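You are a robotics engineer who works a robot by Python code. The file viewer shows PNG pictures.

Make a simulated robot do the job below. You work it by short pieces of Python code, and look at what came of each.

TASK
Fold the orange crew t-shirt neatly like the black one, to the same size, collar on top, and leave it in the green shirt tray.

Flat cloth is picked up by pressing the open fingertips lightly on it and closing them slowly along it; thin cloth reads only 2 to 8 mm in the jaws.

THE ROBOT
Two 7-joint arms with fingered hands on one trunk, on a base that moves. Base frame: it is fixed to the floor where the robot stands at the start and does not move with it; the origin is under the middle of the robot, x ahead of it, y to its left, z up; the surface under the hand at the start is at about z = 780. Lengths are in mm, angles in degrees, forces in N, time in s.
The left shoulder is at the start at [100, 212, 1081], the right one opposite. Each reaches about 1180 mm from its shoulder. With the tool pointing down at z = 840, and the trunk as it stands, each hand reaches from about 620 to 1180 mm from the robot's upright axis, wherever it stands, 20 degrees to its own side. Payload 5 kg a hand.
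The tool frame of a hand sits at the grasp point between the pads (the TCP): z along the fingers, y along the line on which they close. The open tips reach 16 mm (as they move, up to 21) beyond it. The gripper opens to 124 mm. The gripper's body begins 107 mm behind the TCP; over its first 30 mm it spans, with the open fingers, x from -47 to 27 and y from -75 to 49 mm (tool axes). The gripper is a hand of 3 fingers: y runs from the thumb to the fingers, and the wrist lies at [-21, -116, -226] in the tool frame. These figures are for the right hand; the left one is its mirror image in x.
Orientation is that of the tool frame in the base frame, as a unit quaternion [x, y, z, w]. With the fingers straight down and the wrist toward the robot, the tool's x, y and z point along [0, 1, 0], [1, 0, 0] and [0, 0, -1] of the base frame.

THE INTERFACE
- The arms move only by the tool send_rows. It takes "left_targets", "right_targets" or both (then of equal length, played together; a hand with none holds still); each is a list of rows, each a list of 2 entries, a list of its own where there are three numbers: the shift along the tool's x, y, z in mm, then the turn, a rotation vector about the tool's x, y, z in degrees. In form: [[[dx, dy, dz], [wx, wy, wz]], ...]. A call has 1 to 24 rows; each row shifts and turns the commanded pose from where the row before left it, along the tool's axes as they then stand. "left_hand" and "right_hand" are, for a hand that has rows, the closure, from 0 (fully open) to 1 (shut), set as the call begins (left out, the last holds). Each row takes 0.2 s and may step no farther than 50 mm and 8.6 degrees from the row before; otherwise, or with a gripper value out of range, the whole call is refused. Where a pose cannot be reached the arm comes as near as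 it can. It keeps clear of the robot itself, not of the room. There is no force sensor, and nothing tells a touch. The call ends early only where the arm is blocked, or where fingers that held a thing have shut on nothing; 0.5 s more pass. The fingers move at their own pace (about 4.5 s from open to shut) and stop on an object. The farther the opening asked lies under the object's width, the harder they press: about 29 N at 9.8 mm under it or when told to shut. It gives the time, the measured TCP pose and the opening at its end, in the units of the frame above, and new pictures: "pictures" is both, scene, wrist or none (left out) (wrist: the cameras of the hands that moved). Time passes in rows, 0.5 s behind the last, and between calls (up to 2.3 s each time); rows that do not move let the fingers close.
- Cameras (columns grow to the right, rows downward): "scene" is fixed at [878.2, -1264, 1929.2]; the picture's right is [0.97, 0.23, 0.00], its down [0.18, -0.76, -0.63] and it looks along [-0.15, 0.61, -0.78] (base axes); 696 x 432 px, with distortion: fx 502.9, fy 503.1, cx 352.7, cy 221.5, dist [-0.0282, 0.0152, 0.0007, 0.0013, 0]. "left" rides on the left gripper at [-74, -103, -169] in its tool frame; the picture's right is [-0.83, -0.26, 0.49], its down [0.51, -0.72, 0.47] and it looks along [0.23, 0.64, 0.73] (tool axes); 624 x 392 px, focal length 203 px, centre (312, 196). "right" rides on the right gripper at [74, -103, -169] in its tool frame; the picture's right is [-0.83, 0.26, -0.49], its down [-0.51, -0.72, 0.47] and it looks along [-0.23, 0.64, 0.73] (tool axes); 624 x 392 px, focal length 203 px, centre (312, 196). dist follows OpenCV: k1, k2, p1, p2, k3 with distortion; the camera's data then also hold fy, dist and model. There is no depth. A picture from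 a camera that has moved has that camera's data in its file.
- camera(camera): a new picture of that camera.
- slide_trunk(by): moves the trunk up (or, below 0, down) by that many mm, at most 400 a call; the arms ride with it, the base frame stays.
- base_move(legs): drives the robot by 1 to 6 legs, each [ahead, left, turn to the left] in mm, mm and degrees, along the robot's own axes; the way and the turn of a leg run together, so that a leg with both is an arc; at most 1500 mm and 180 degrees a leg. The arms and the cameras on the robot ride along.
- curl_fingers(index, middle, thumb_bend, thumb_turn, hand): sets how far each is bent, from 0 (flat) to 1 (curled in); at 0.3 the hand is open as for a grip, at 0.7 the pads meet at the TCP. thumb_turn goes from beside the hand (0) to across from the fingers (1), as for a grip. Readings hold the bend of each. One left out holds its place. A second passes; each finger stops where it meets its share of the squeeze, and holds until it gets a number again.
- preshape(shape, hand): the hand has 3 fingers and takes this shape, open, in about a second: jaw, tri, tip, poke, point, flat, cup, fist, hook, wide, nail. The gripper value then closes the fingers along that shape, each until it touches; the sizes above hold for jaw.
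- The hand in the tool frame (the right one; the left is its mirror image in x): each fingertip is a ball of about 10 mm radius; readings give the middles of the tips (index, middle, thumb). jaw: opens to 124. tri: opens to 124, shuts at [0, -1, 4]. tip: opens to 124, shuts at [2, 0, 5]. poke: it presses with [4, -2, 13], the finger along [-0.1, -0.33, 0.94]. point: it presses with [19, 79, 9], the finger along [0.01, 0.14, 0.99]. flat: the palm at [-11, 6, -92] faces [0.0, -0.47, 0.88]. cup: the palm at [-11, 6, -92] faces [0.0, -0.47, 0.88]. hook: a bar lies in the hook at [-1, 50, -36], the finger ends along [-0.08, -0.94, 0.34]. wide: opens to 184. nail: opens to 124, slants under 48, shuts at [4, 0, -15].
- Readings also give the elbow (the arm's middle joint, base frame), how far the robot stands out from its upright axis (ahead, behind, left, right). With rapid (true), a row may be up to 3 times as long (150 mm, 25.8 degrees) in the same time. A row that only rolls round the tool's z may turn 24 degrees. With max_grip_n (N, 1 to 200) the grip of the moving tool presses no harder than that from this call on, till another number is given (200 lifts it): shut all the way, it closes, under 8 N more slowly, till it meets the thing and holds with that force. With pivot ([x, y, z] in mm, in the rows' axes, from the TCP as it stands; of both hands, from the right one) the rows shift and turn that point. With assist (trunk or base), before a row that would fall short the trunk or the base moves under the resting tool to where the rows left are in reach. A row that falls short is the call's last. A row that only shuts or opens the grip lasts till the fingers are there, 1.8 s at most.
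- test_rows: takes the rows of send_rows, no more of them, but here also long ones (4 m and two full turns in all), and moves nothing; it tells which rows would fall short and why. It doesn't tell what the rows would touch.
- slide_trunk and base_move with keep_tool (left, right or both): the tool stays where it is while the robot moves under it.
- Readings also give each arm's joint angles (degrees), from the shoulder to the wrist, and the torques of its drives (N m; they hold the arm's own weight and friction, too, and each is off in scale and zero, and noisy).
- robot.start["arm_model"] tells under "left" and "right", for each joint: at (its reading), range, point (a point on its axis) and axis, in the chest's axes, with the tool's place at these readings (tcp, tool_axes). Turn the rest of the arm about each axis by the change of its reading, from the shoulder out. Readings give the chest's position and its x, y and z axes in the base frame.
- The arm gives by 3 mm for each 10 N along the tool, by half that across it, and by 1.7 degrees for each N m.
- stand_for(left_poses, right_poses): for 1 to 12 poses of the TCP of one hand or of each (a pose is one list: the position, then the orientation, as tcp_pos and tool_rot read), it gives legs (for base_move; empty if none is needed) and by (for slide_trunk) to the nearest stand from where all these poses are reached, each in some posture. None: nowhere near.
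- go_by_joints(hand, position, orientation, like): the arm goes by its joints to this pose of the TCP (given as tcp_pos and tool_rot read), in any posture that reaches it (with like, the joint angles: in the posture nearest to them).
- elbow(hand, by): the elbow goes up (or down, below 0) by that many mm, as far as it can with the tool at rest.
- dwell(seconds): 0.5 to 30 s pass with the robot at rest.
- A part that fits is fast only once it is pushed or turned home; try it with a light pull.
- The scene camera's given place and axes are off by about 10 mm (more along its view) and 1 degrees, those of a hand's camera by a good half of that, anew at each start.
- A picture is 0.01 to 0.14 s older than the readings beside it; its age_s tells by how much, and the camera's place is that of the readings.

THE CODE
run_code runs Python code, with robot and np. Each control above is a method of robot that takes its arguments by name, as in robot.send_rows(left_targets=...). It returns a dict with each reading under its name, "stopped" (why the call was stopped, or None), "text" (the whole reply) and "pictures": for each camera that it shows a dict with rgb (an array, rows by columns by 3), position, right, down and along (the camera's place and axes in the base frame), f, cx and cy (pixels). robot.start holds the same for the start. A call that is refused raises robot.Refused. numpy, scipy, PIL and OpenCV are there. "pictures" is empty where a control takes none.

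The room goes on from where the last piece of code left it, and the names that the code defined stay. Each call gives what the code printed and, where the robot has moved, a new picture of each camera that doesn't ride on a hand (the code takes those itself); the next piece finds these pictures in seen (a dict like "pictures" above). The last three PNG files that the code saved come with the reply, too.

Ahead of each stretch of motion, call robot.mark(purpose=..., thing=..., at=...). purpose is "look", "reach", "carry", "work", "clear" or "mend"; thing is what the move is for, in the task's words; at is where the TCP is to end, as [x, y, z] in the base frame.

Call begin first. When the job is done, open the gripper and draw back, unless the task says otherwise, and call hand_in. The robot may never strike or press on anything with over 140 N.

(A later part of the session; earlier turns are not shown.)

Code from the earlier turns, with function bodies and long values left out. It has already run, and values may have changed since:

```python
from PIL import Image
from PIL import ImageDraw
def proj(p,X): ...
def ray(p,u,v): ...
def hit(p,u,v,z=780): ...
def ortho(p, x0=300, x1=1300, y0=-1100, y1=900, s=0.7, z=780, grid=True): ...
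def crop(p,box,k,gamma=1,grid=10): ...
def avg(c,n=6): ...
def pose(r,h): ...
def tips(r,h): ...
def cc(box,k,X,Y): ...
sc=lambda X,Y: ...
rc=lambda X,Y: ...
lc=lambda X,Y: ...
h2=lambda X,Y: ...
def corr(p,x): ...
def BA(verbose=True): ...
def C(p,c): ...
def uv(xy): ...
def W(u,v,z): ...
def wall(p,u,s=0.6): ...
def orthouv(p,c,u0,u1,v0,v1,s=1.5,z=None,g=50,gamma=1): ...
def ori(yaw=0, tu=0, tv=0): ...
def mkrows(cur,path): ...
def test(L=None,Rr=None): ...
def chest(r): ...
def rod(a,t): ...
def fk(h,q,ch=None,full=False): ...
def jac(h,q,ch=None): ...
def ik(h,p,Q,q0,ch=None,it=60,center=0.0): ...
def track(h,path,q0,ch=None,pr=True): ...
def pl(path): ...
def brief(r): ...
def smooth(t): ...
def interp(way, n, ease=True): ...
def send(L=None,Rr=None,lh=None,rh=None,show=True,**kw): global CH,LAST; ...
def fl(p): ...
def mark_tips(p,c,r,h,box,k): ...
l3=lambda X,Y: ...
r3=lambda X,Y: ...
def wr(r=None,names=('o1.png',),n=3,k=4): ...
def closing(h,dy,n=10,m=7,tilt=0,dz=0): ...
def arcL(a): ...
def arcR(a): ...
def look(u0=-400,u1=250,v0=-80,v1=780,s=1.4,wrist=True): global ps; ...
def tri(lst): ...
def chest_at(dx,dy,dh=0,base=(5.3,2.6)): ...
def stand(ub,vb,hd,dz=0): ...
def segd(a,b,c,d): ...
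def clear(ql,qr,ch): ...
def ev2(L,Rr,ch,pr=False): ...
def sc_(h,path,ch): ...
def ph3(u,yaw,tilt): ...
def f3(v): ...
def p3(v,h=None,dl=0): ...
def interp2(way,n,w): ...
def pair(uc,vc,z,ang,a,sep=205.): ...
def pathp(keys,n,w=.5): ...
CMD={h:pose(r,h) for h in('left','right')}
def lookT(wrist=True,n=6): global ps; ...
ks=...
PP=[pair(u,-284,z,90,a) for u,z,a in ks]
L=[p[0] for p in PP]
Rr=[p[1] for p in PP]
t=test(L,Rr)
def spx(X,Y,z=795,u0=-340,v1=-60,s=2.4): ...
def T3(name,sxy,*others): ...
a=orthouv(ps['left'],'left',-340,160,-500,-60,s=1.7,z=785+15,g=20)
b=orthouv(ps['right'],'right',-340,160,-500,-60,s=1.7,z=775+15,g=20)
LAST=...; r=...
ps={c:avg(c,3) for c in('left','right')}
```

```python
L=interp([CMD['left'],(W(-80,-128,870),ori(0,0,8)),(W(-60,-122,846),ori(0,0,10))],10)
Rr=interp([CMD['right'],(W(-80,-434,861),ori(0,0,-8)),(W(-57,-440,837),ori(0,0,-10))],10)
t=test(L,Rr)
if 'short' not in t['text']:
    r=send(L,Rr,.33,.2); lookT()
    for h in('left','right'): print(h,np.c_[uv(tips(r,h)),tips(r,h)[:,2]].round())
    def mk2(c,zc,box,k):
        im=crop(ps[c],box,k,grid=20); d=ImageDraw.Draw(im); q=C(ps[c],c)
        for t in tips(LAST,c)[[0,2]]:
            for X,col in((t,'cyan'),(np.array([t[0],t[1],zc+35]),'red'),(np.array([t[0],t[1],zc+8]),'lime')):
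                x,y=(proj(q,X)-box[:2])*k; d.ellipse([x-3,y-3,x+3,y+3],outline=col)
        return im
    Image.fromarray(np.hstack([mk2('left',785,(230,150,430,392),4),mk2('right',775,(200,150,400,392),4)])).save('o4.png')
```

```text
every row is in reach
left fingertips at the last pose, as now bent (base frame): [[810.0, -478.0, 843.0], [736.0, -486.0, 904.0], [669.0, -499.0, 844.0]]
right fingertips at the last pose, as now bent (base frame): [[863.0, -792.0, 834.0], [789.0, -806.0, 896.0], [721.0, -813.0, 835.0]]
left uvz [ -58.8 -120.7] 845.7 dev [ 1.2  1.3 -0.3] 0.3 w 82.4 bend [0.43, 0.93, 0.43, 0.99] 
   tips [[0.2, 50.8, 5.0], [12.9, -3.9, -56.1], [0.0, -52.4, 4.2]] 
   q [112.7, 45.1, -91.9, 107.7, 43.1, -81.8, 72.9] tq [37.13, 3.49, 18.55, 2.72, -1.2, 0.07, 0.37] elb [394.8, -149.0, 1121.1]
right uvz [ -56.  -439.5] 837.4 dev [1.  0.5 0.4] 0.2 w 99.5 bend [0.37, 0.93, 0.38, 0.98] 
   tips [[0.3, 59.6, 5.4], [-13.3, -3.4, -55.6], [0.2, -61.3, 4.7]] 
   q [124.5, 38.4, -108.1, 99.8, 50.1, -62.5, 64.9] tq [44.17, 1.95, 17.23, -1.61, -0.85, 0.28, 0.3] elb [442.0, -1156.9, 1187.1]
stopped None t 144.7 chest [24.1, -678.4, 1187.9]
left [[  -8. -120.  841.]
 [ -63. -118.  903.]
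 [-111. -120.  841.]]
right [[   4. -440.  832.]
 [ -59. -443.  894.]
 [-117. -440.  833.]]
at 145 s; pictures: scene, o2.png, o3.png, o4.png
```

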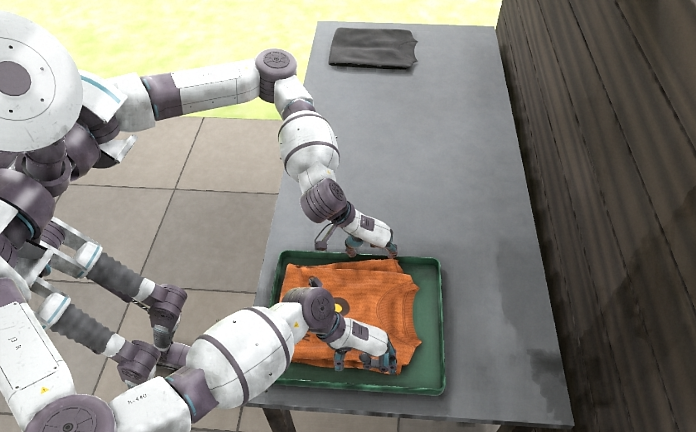

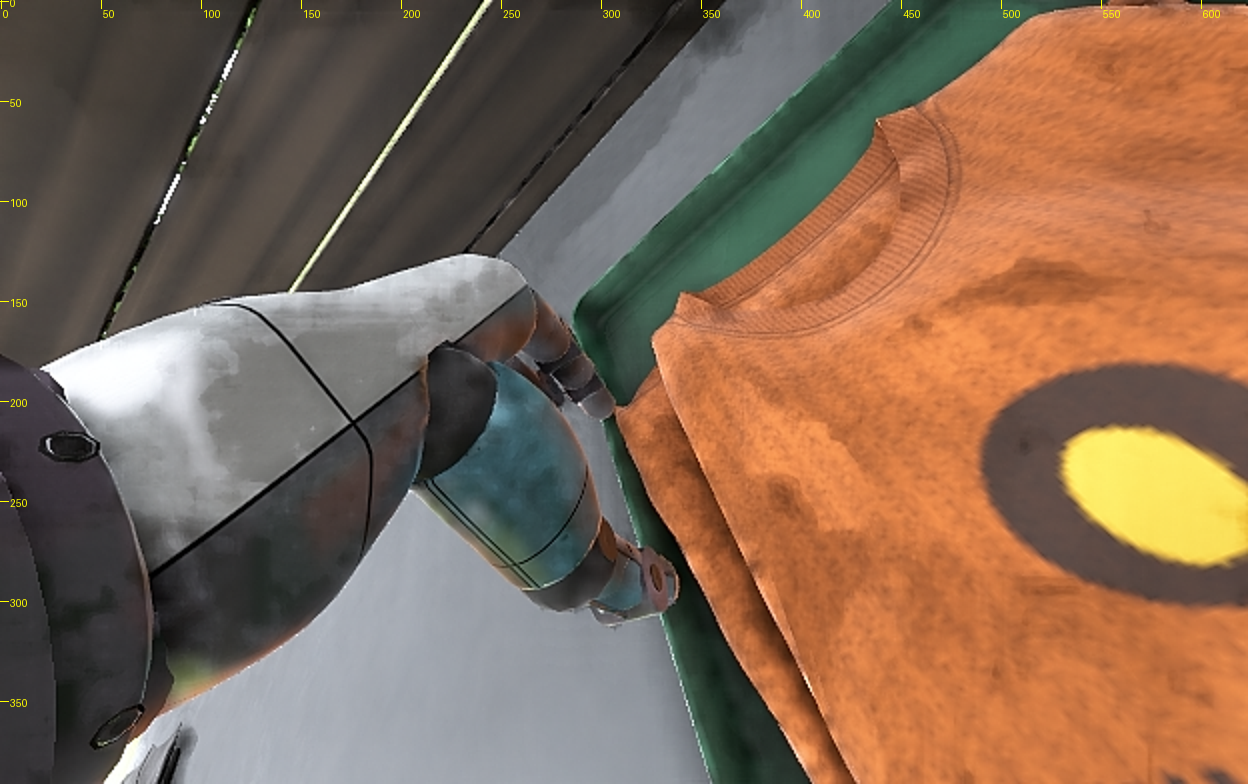

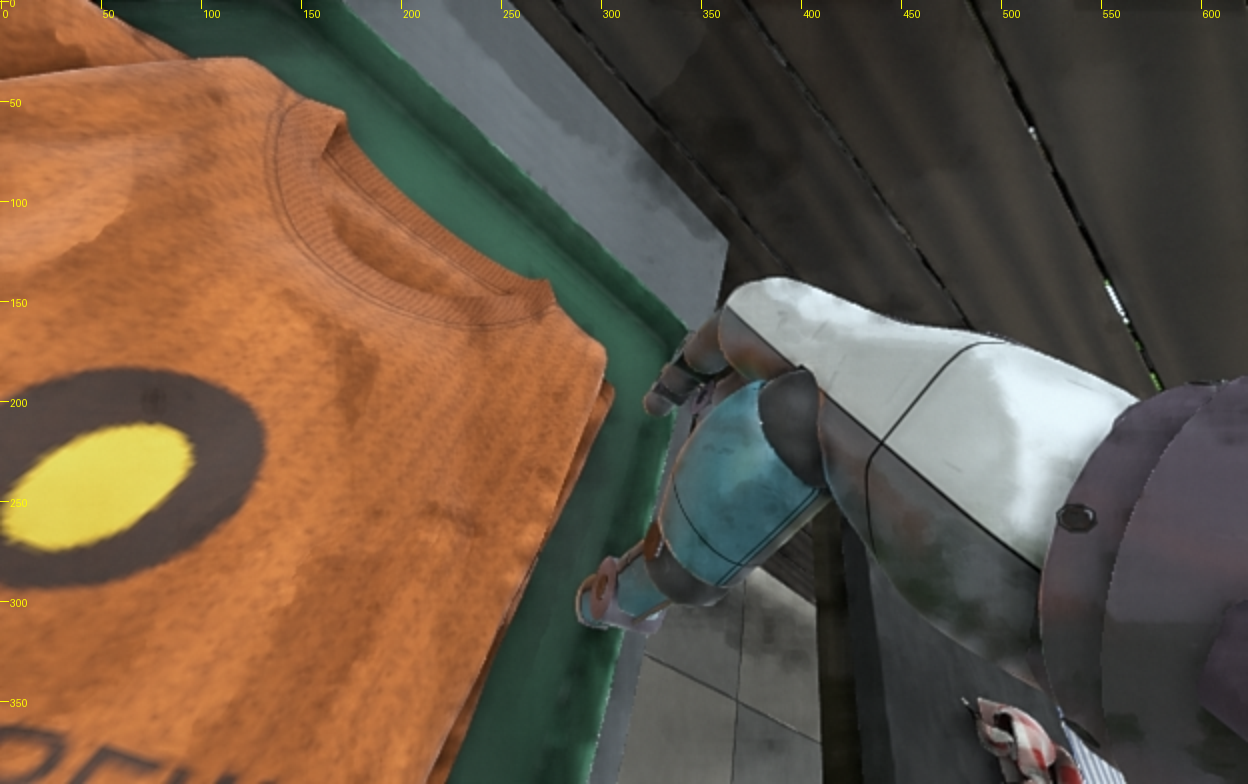

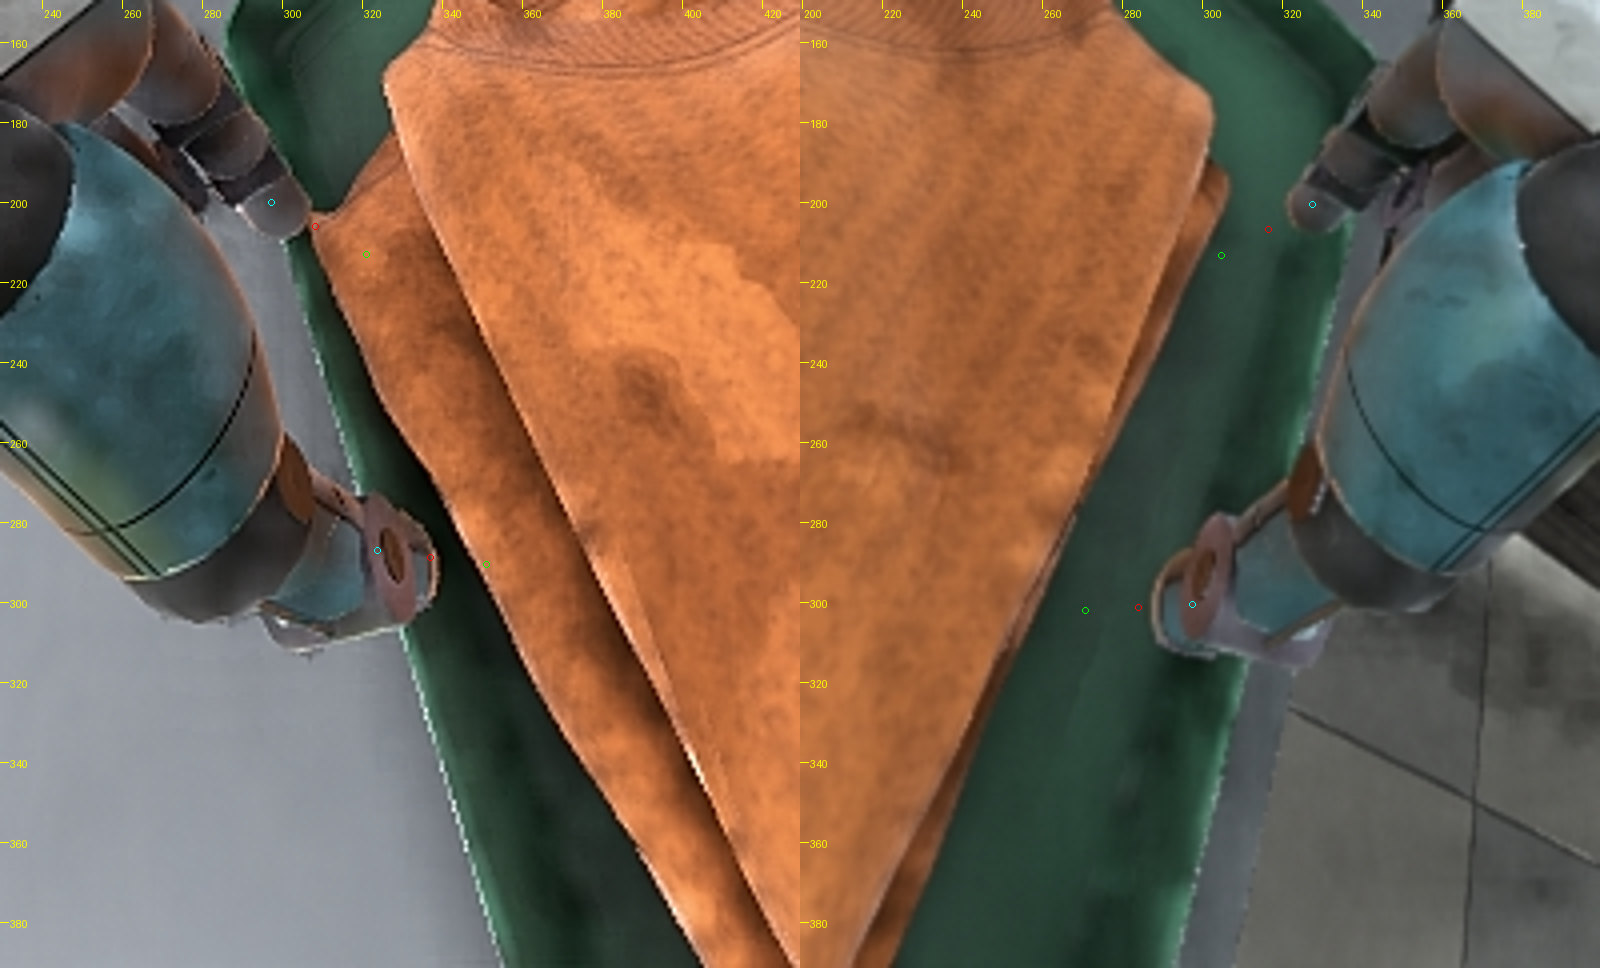

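```python
print(CMD)
lookT()
```

```text
{'left': (array([ 740.16184469, -488.77613921,  846.        ]), Rotation.from_matrix(array([[-1.51412980e-01,  9.88109972e-01, -2.66981937e-02],
                            [ 9.73098361e-01,  1.53748770e-01,  1.71583496e-01],
                            [ 1.73648178e-01,  1.38777878e-17, -9.84807753e-01]]))), 'right': (array([ 792.01828339, -802.53386384,  837.        ]), Rotation.from_matrix(array([[-1.51412980e-01,  9.88109972e-01,  2.66981937e-02],
                            [ 9.73098361e-01,  1.53748770e-01, -1.71583496e-01],
                            [-1.73648178e-01, -1.38777878e-17, -9.84807753e-01]])))}
at 145 s; pictures: o1.png, o2.png, o3.png
```

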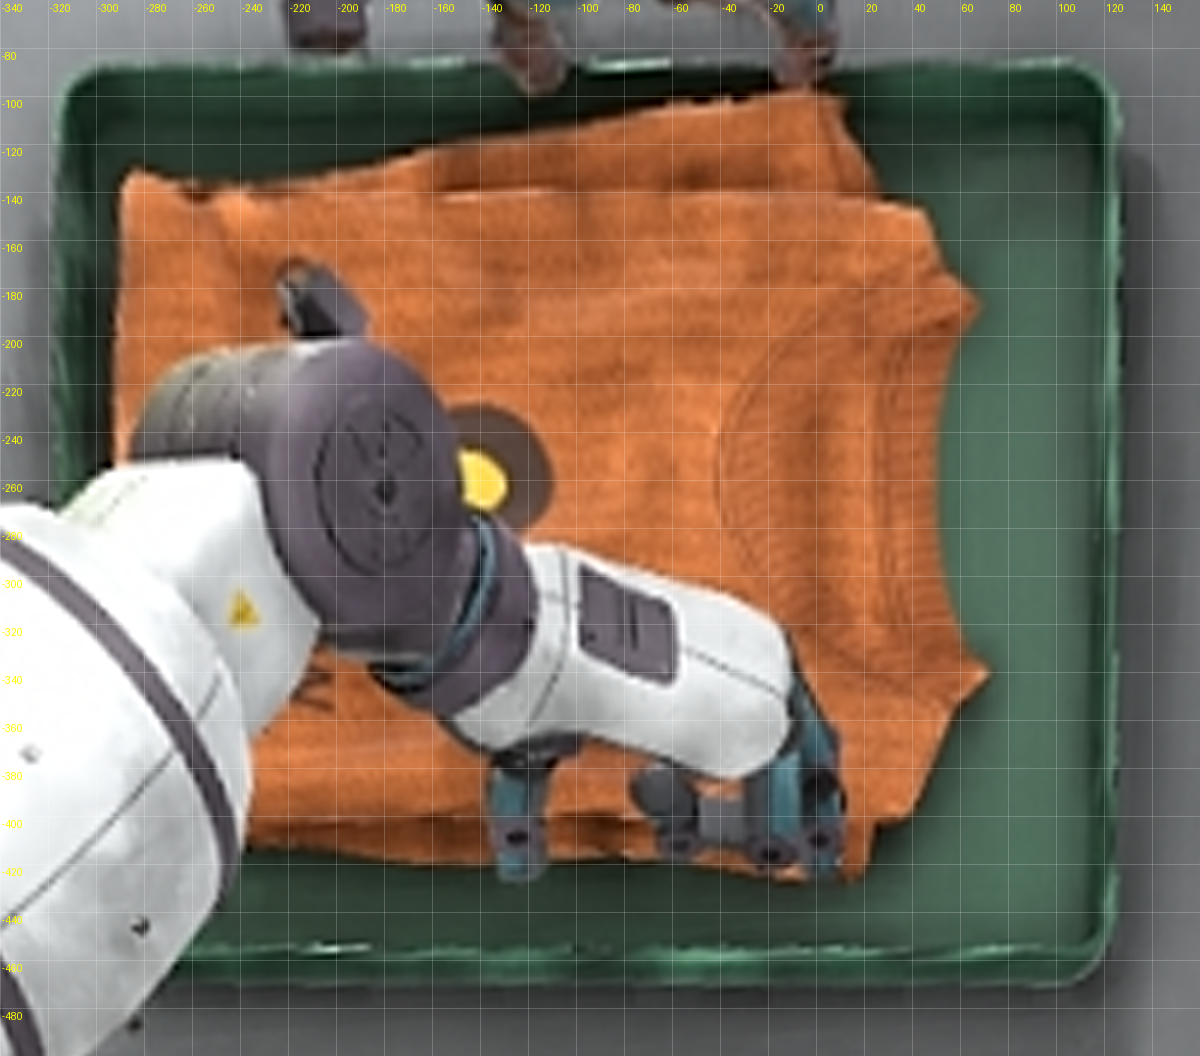

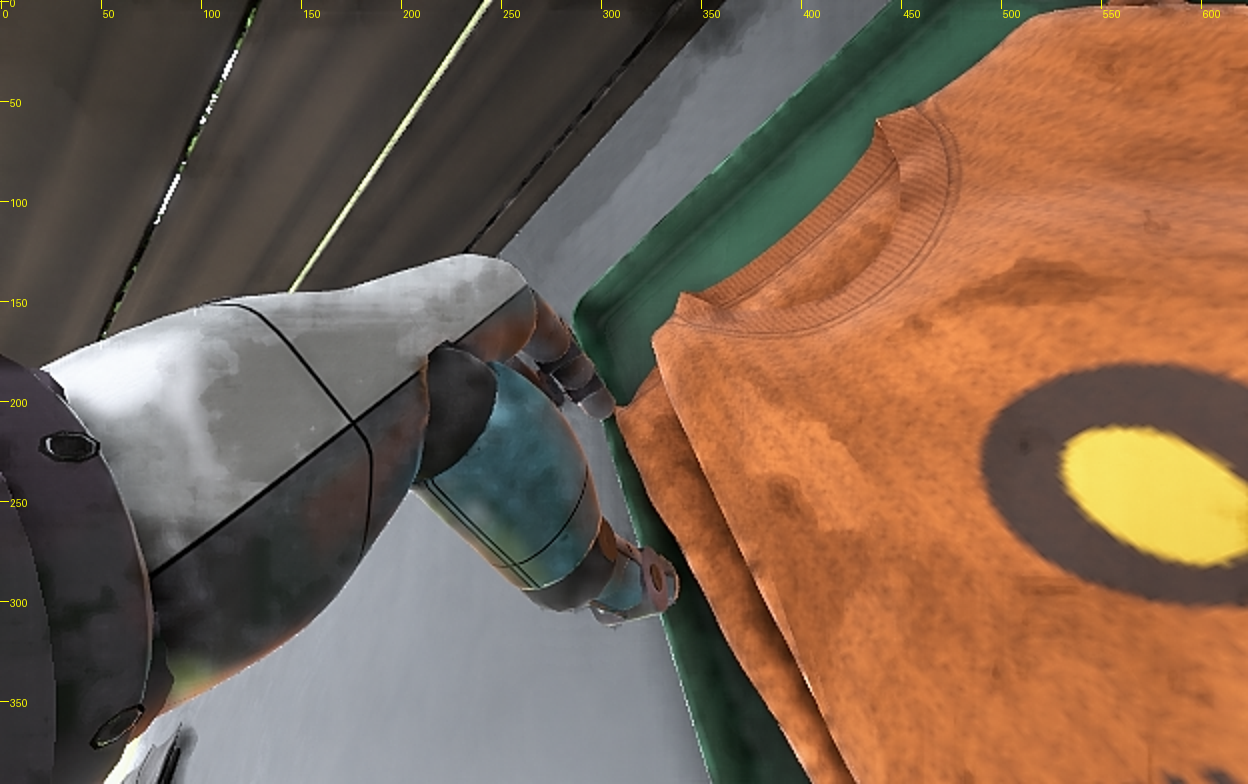

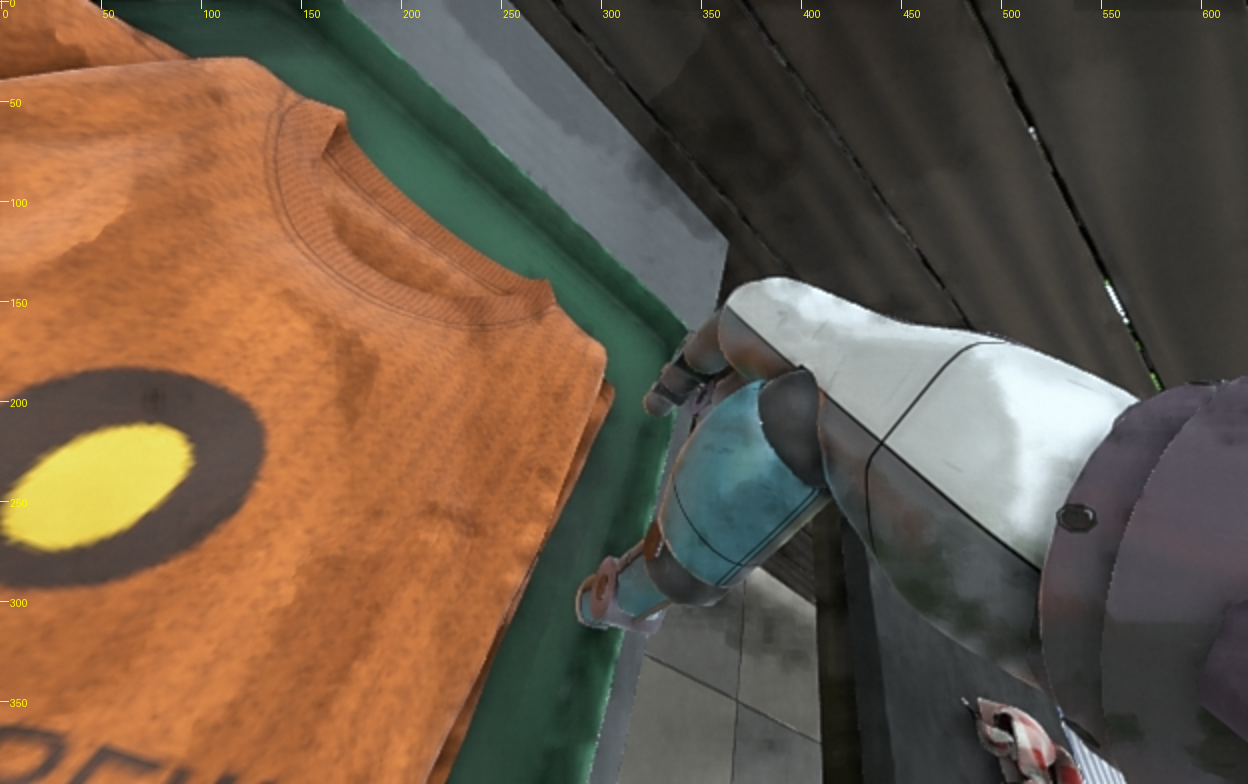

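```python
robot.mark(purpose='mend',thing='orange crew t-shirt',at=fl(W(-60,-123,808)))
L=interp([CMD['left'],(W(-60,-123,811),ori(0,0,10))],5)
Rr=interp([CMD['right'],(W(-57,-440,799),ori(0,0,-10))],5)
r=send(L,Rr)
for h in('left','right'): print(h,[np.round(np.r_[uv(t),t[2]],1) for t in tips(r,h)])
lookT()
```

```text
left uvz [ -58.8 -122.4] 811.3 dev [1.2 0.6 0.3] 0.3 w 82.4 bend [0.43, 0.93, 0.43, 0.99] 
   tips [[0.2, 50.8, 5.0], [12.9, -3.9, -56.1], [0.0, -52.4, 4.2]] 
   q [109.9, 44.5, -92.6, 106.5, 40.2, -80.1, 74.1] tq [36.72, 3.07, 17.5, 3.4, -1.17, -0.09, 0.37] elb [395.0, -154.0, 1102.8]
right uvz [ -56.8 -439.1] 798.5 dev [ 0.2  0.9 -0.5] 0.2 w 99.5 bend [0.37, 0.93, 0.38, 0.98] 
   tips [[0.3, 59.6, 5.4], [-13.3, -3.4, -55.6], [0.2, -61.3, 4.7]] 
   q [121.7, 37.6, -109.2, 98.4, 46.8, -60.7, 66.9] tq [44.18, 2.03, 17.68, -1.21, -0.95, 0.33, 0.3] elb [445.1, -1150.9, 1167.8]
stopped None t 146.1 chest [24.2, -678.5, 1188.3]
left [array([  -8. , -121.4,  806.7]), array([ -63. , -119.4,  868.8]), array([-111.2, -121.7,  806.9])]
right [array([   2.8, -439.9,  793.3]), array([ -60.3, -442.3,  855.6]), array([-118.1, -439.6,  793.7])]
at 146 s; pictures: scene, o1.png, o2.png, o3.png
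```

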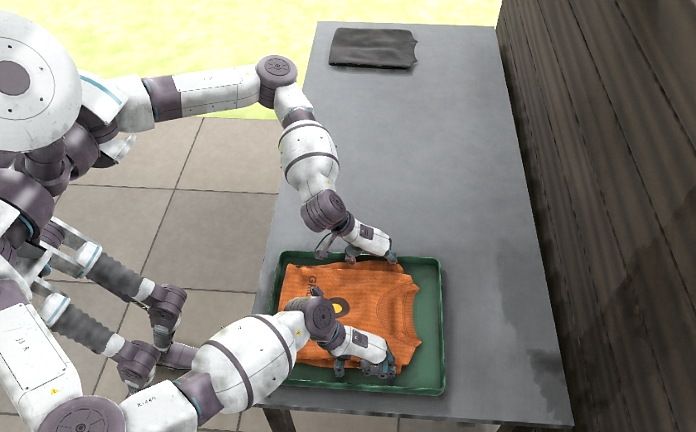

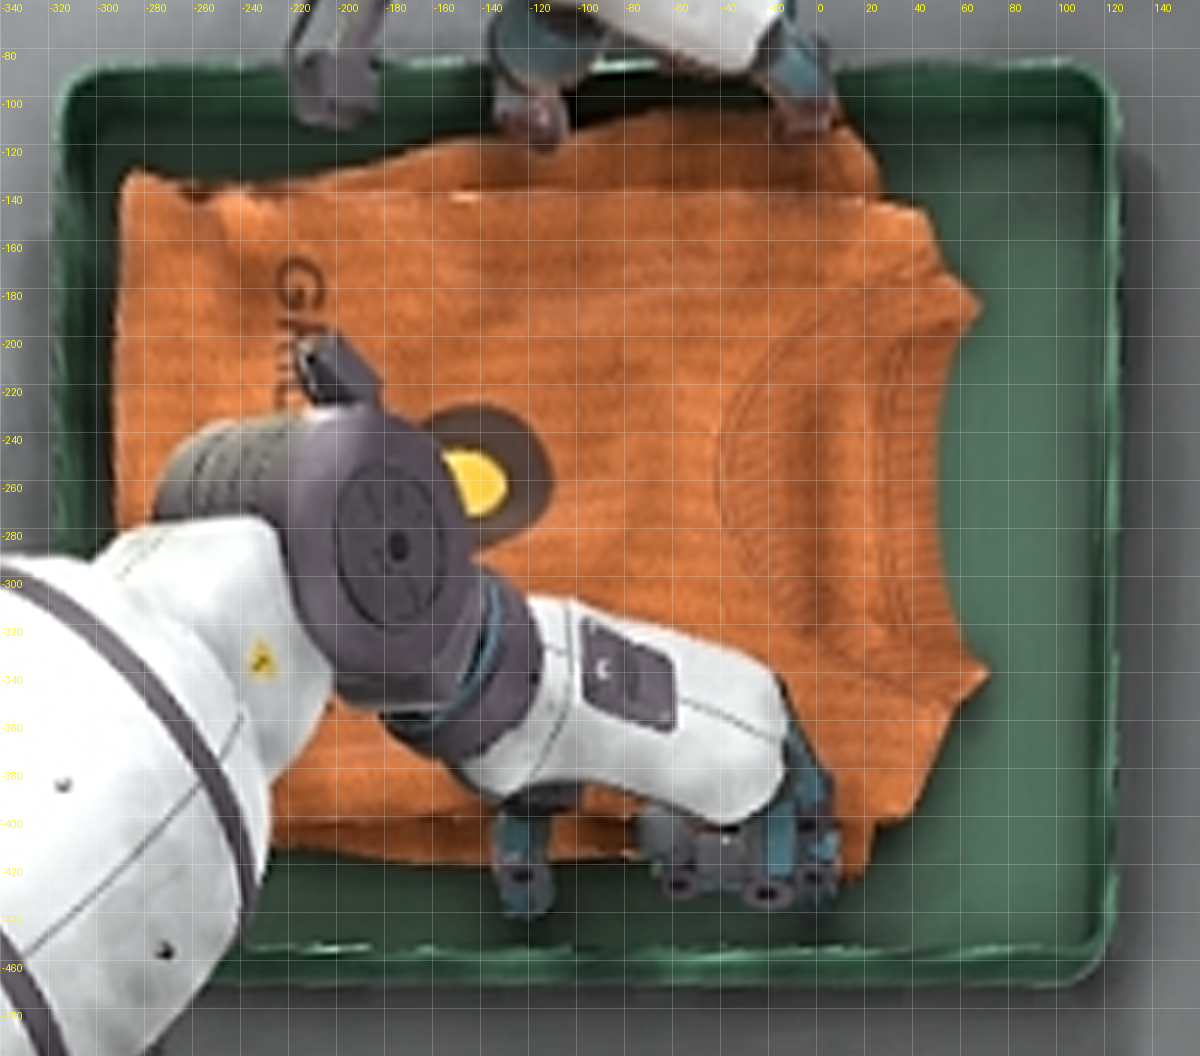

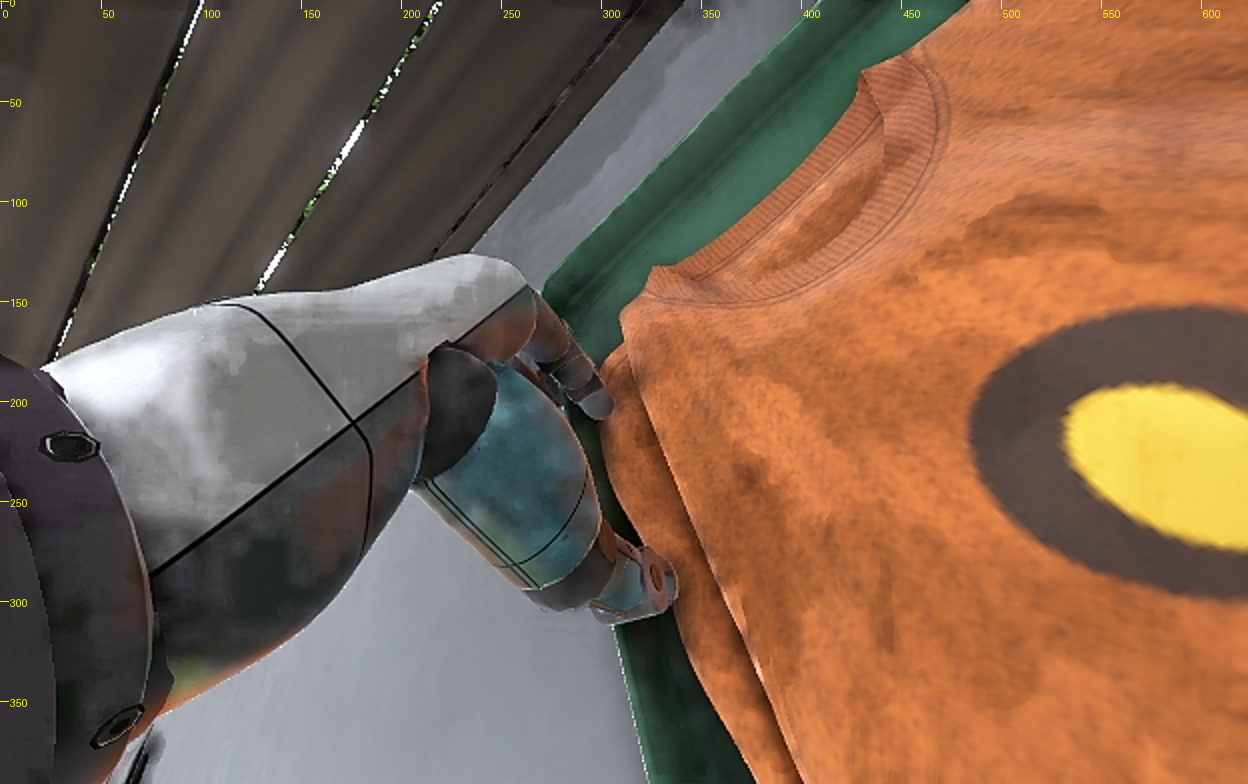

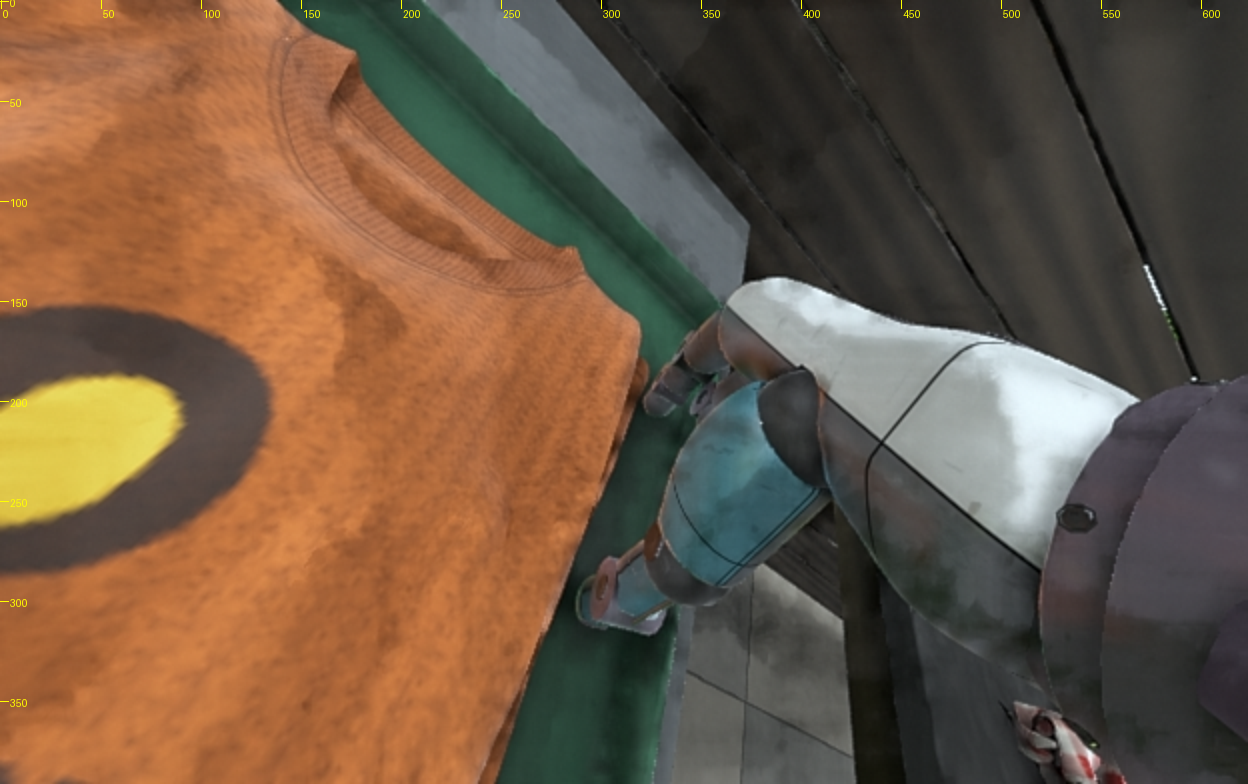

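```python
robot.mark(purpose='mend',thing='orange crew t-shirt',at=fl(W(-60,-143,804)))
L=interp([CMD['left'],(W(-60,-123,804.5),ori(0,0,10))],2)
Rr=interp([CMD['right'],(W(-57,-438,796),ori(0,0,-10))],2)
r=send(L,Rr)
```

```text
left uvz [ -59.3 -123. ] 807.2 dev [ 0.7 -0.   2.7] 0.7 w 82.3 bend [0.43, 0.93, 0.43, 0.99] 
   tips [[0.2, 50.8, 5.0], [12.9, -3.9, -56.1], [0.0, -52.4, 4.2]] 
   q [109.4, 44.4, -92.6, 106.5, 39.4, -79.9, 74.5] tq [32.64, 4.56, 14.64, 2.9, -0.26, -0.18, 0.25] elb [394.9, -154.0, 1100.2]
right uvz [ -56.7 -437.5] 796.5 dev [0.3 0.5 0.5] 0.2 w 99.5 bend [0.37, 0.93, 0.38, 0.98] 
   tips [[0.3, 59.6, 5.4], [-13.3, -3.4, -55.6], [0.2, -61.3, 4.7]] 
   q [121.4, 37.4, -109.1, 98.3, 46.6, -60.7, 67.0] tq [44.94, 2.76, 16.89, -0.81, -0.85, 0.31, 0.33] elb [445.9, -1150.1, 1166.1]
stopped None t 147.9 chest [23.5, -678.6, 1188.3]
at 148 s; pictures: scene
```

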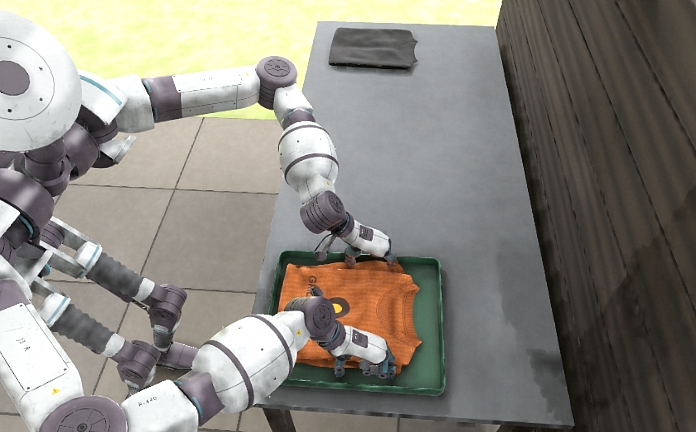

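```python
L=interp([CMD['left'],(W(-60,-145,805),ori(2,0,10))],7)
Rr=interp([CMD['right'],(W(-57,-420,796),ori(-2,0,-10))],7)
r=send(L,Rr)
for h in('left','right'): print(h,[np.round(np.r_[uv(t),t[2]],1) for t in tips(r,h)])
lookT()
```

```text
left uvz [ -58.3 -143.9] 807.8 dev [1.7 1.1 2.8] 0.5 w 69.0 bend [0.46, 0.97, 0.49, 1.0] 
   tips [[-0.3, 45.2, 5.2], [13.0, -3.2, -64.1], [0.5, -42.3, 3.2]] 
   q [110.0, 41.7, -92.9, 105.4, 39.6, -82.2, 77.3] tq [34.18, 2.31, 14.69, 3.17, -0.34, 0.19, 0.37] elb [410.1, -172.1, 1099.0]
right uvz [ -56.1 -420.2] 796.2 dev [ 0.9 -0.2  0.2] 0.3 w 99.5 bend [0.37, 0.93, 0.38, 0.98] 
   tips [[0.3, 59.6, 5.4], [-13.3, -3.4, -55.6], [0.2, -61.3, 4.7]] 
   q [121.5, 35.5, -109.1, 98.3, 46.2, -63.1, 70.3] tq [44.2, 1.67, 16.25, -0.76, -0.79, 0.37, 0.33] elb [455.1, -1136.1, 1165.0]
stopped None t 149.8 chest [23.8, -678.3, 1187.1]
left [array([ -13.1, -141.8,  803.2]), array([ -62.4, -142.1,  873.1]), array([-100.6, -144.3,  804.2])]
right [array([   3.5, -423.1,  791.1]), array([ -59.8, -423.4,  853.3]), array([-117.3, -418.4,  791.3])]
at 150 s; pictures: scene, o1.png, o2.png, o3.png
```

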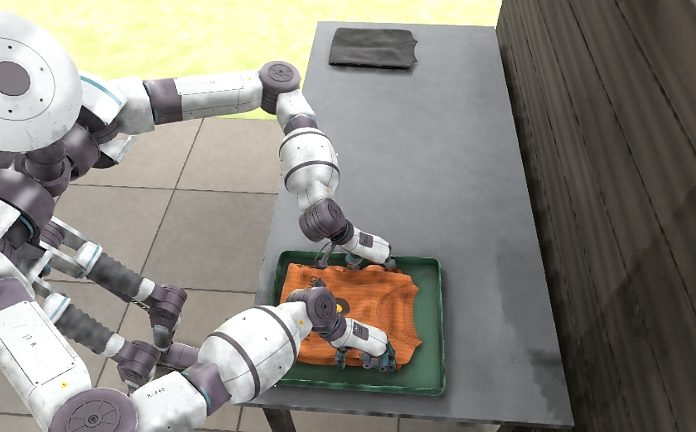

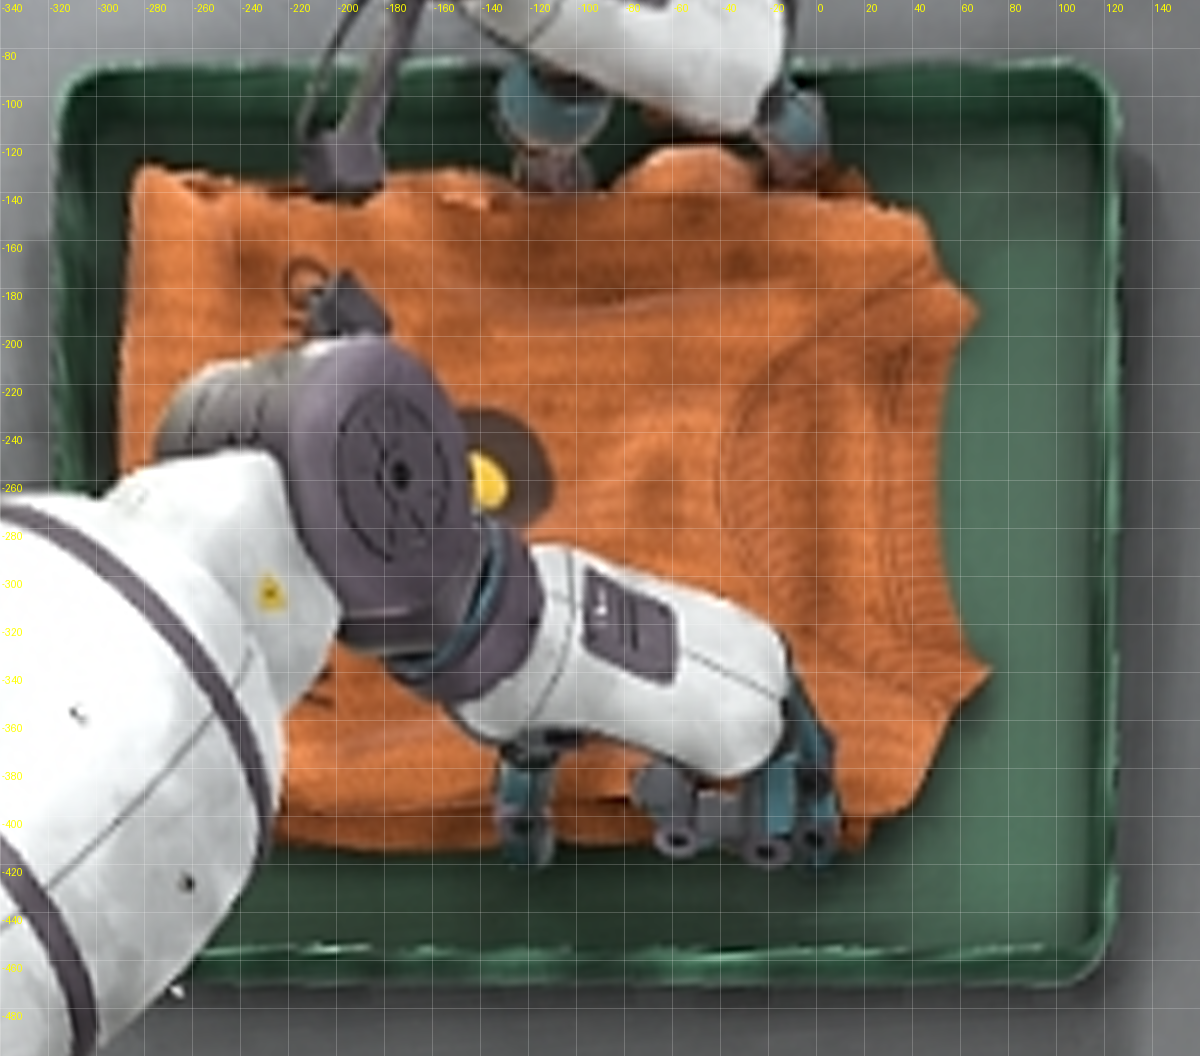

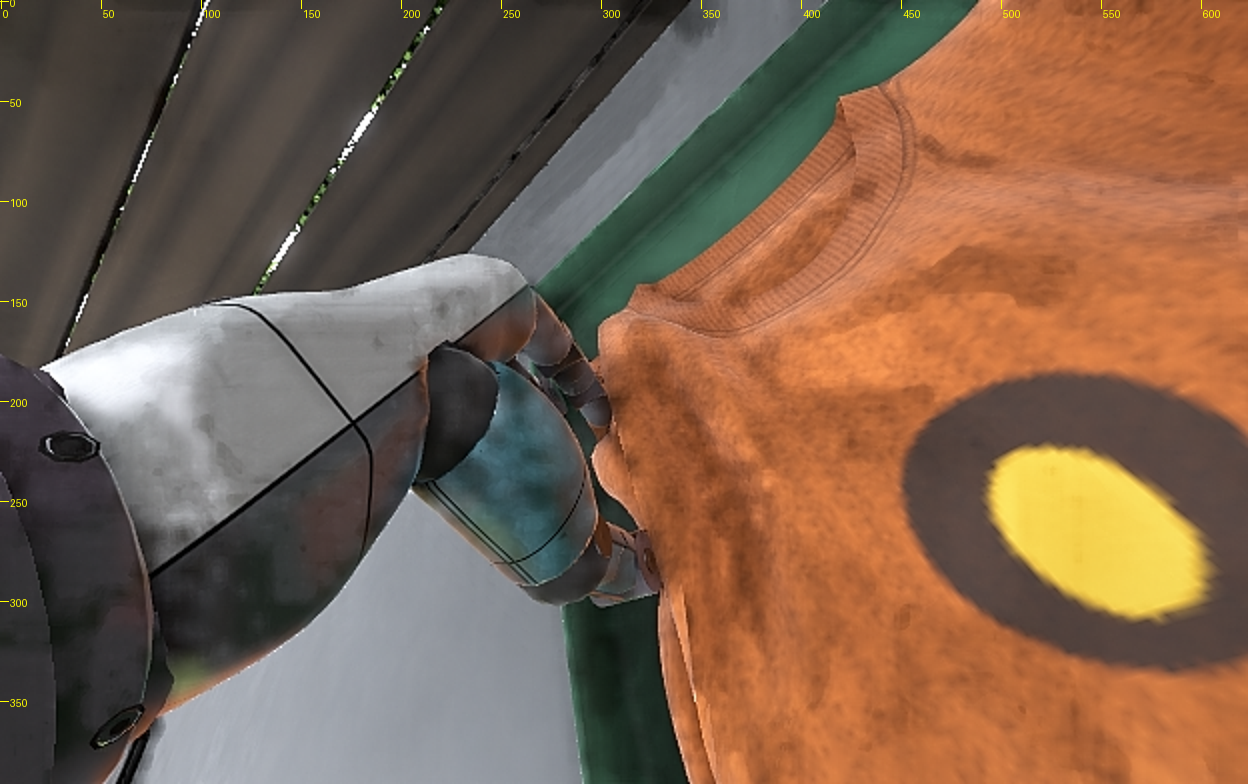

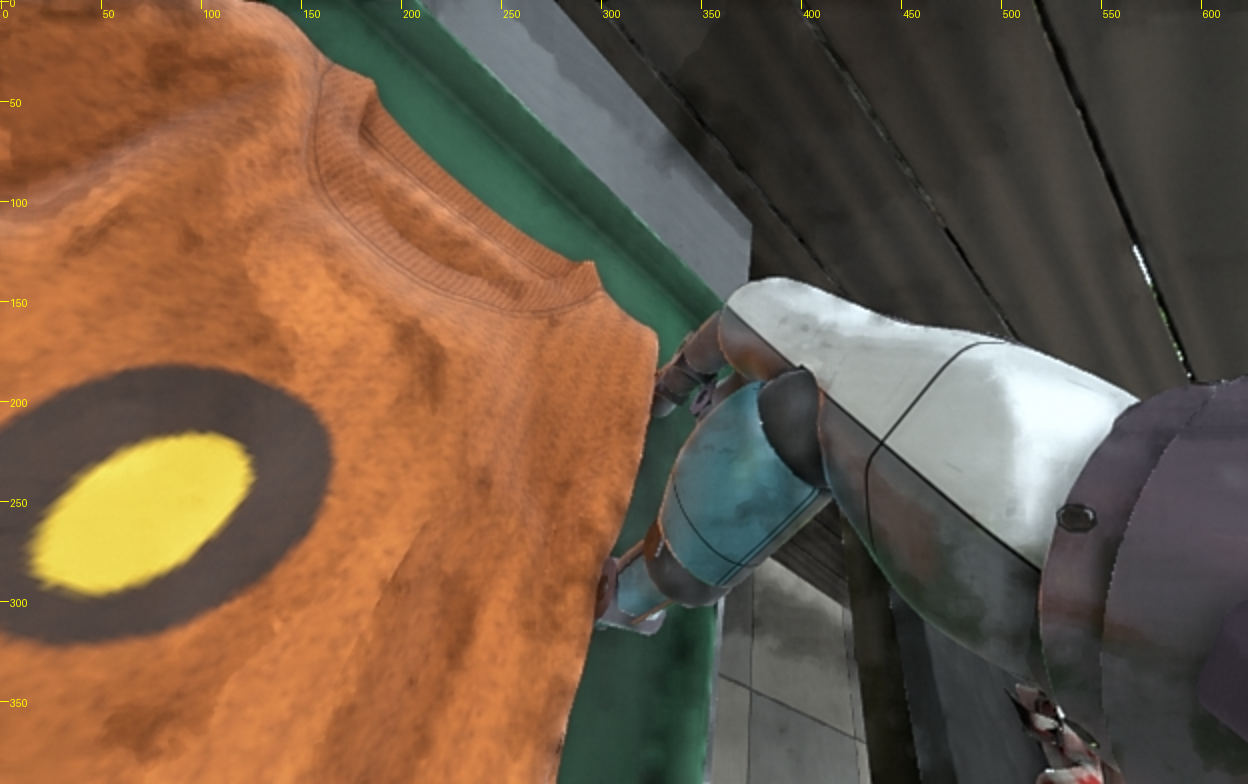

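```python
robot.mark(purpose='mend',thing='orange crew t-shirt',at=fl(W(-60,-121,826)))
L=interp([CMD['left'],(W(-60,-141,820),ori(1,0,10)),(W(-60,-132,829),ori(0,0,10)),(W(-60,-121,829),ori(0,0,10))],6)
r=send(L,None)
for h in('left','right'): print(h,[np.round(np.r_[uv(t),t[2]],1) for t in tips(r,h)])
lookT()
```

```text
left uvz [ -59.2 -120. ] 829.0 dev [0.8 1.  0. ] 0.3 w 81.1 bend [0.43, 0.93, 0.45, 1.0] 
   tips [[0.2, 51.1, 4.8], [12.9, -4.2, -57.0], [0.0, -52.4, 2.7]] 
   q [111.8, 45.0, -92.5, 107.3, 42.2, -80.8, 73.5] tq [37.62, 2.94, 18.14, 2.74, -1.03, 0.03, 0.26] elb [395.0, -149.8, 1113.1]
right uvz [ -55.7 -420.1] 796.2 dev [ 1.3 -0.1  0.2] 0.4 w 99.5 bend [0.37, 0.93, 0.38, 0.98] 
   tips [[0.3, 59.6, 5.4], [-13.3, -3.4, -55.6], [0.2, -61.3, 4.7]] 
   q [121.6, 35.5, -109.0, 98.3, 46.3, -63.2, 70.2] tq [44.2, 1.5, 17.01, -1.08, -1.0, 0.32, 0.29] elb [455.1, -1136.1, 1165.0]
stopped None t 151.7 chest [24.2, -678.1, 1186.3]
left [array([  -8.1, -119. ,  824.3]), array([ -63.5, -116.9,  887.4]), array([-111.6, -119.6,  826.3])]
right [array([   3.8, -423.2,  791.2]), array([ -59.6, -423.2,  853.3]), array([-117. , -418.3,  791.2])]
at 152 s; pictures: scene, o1.png, o2.png, o3.png
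```

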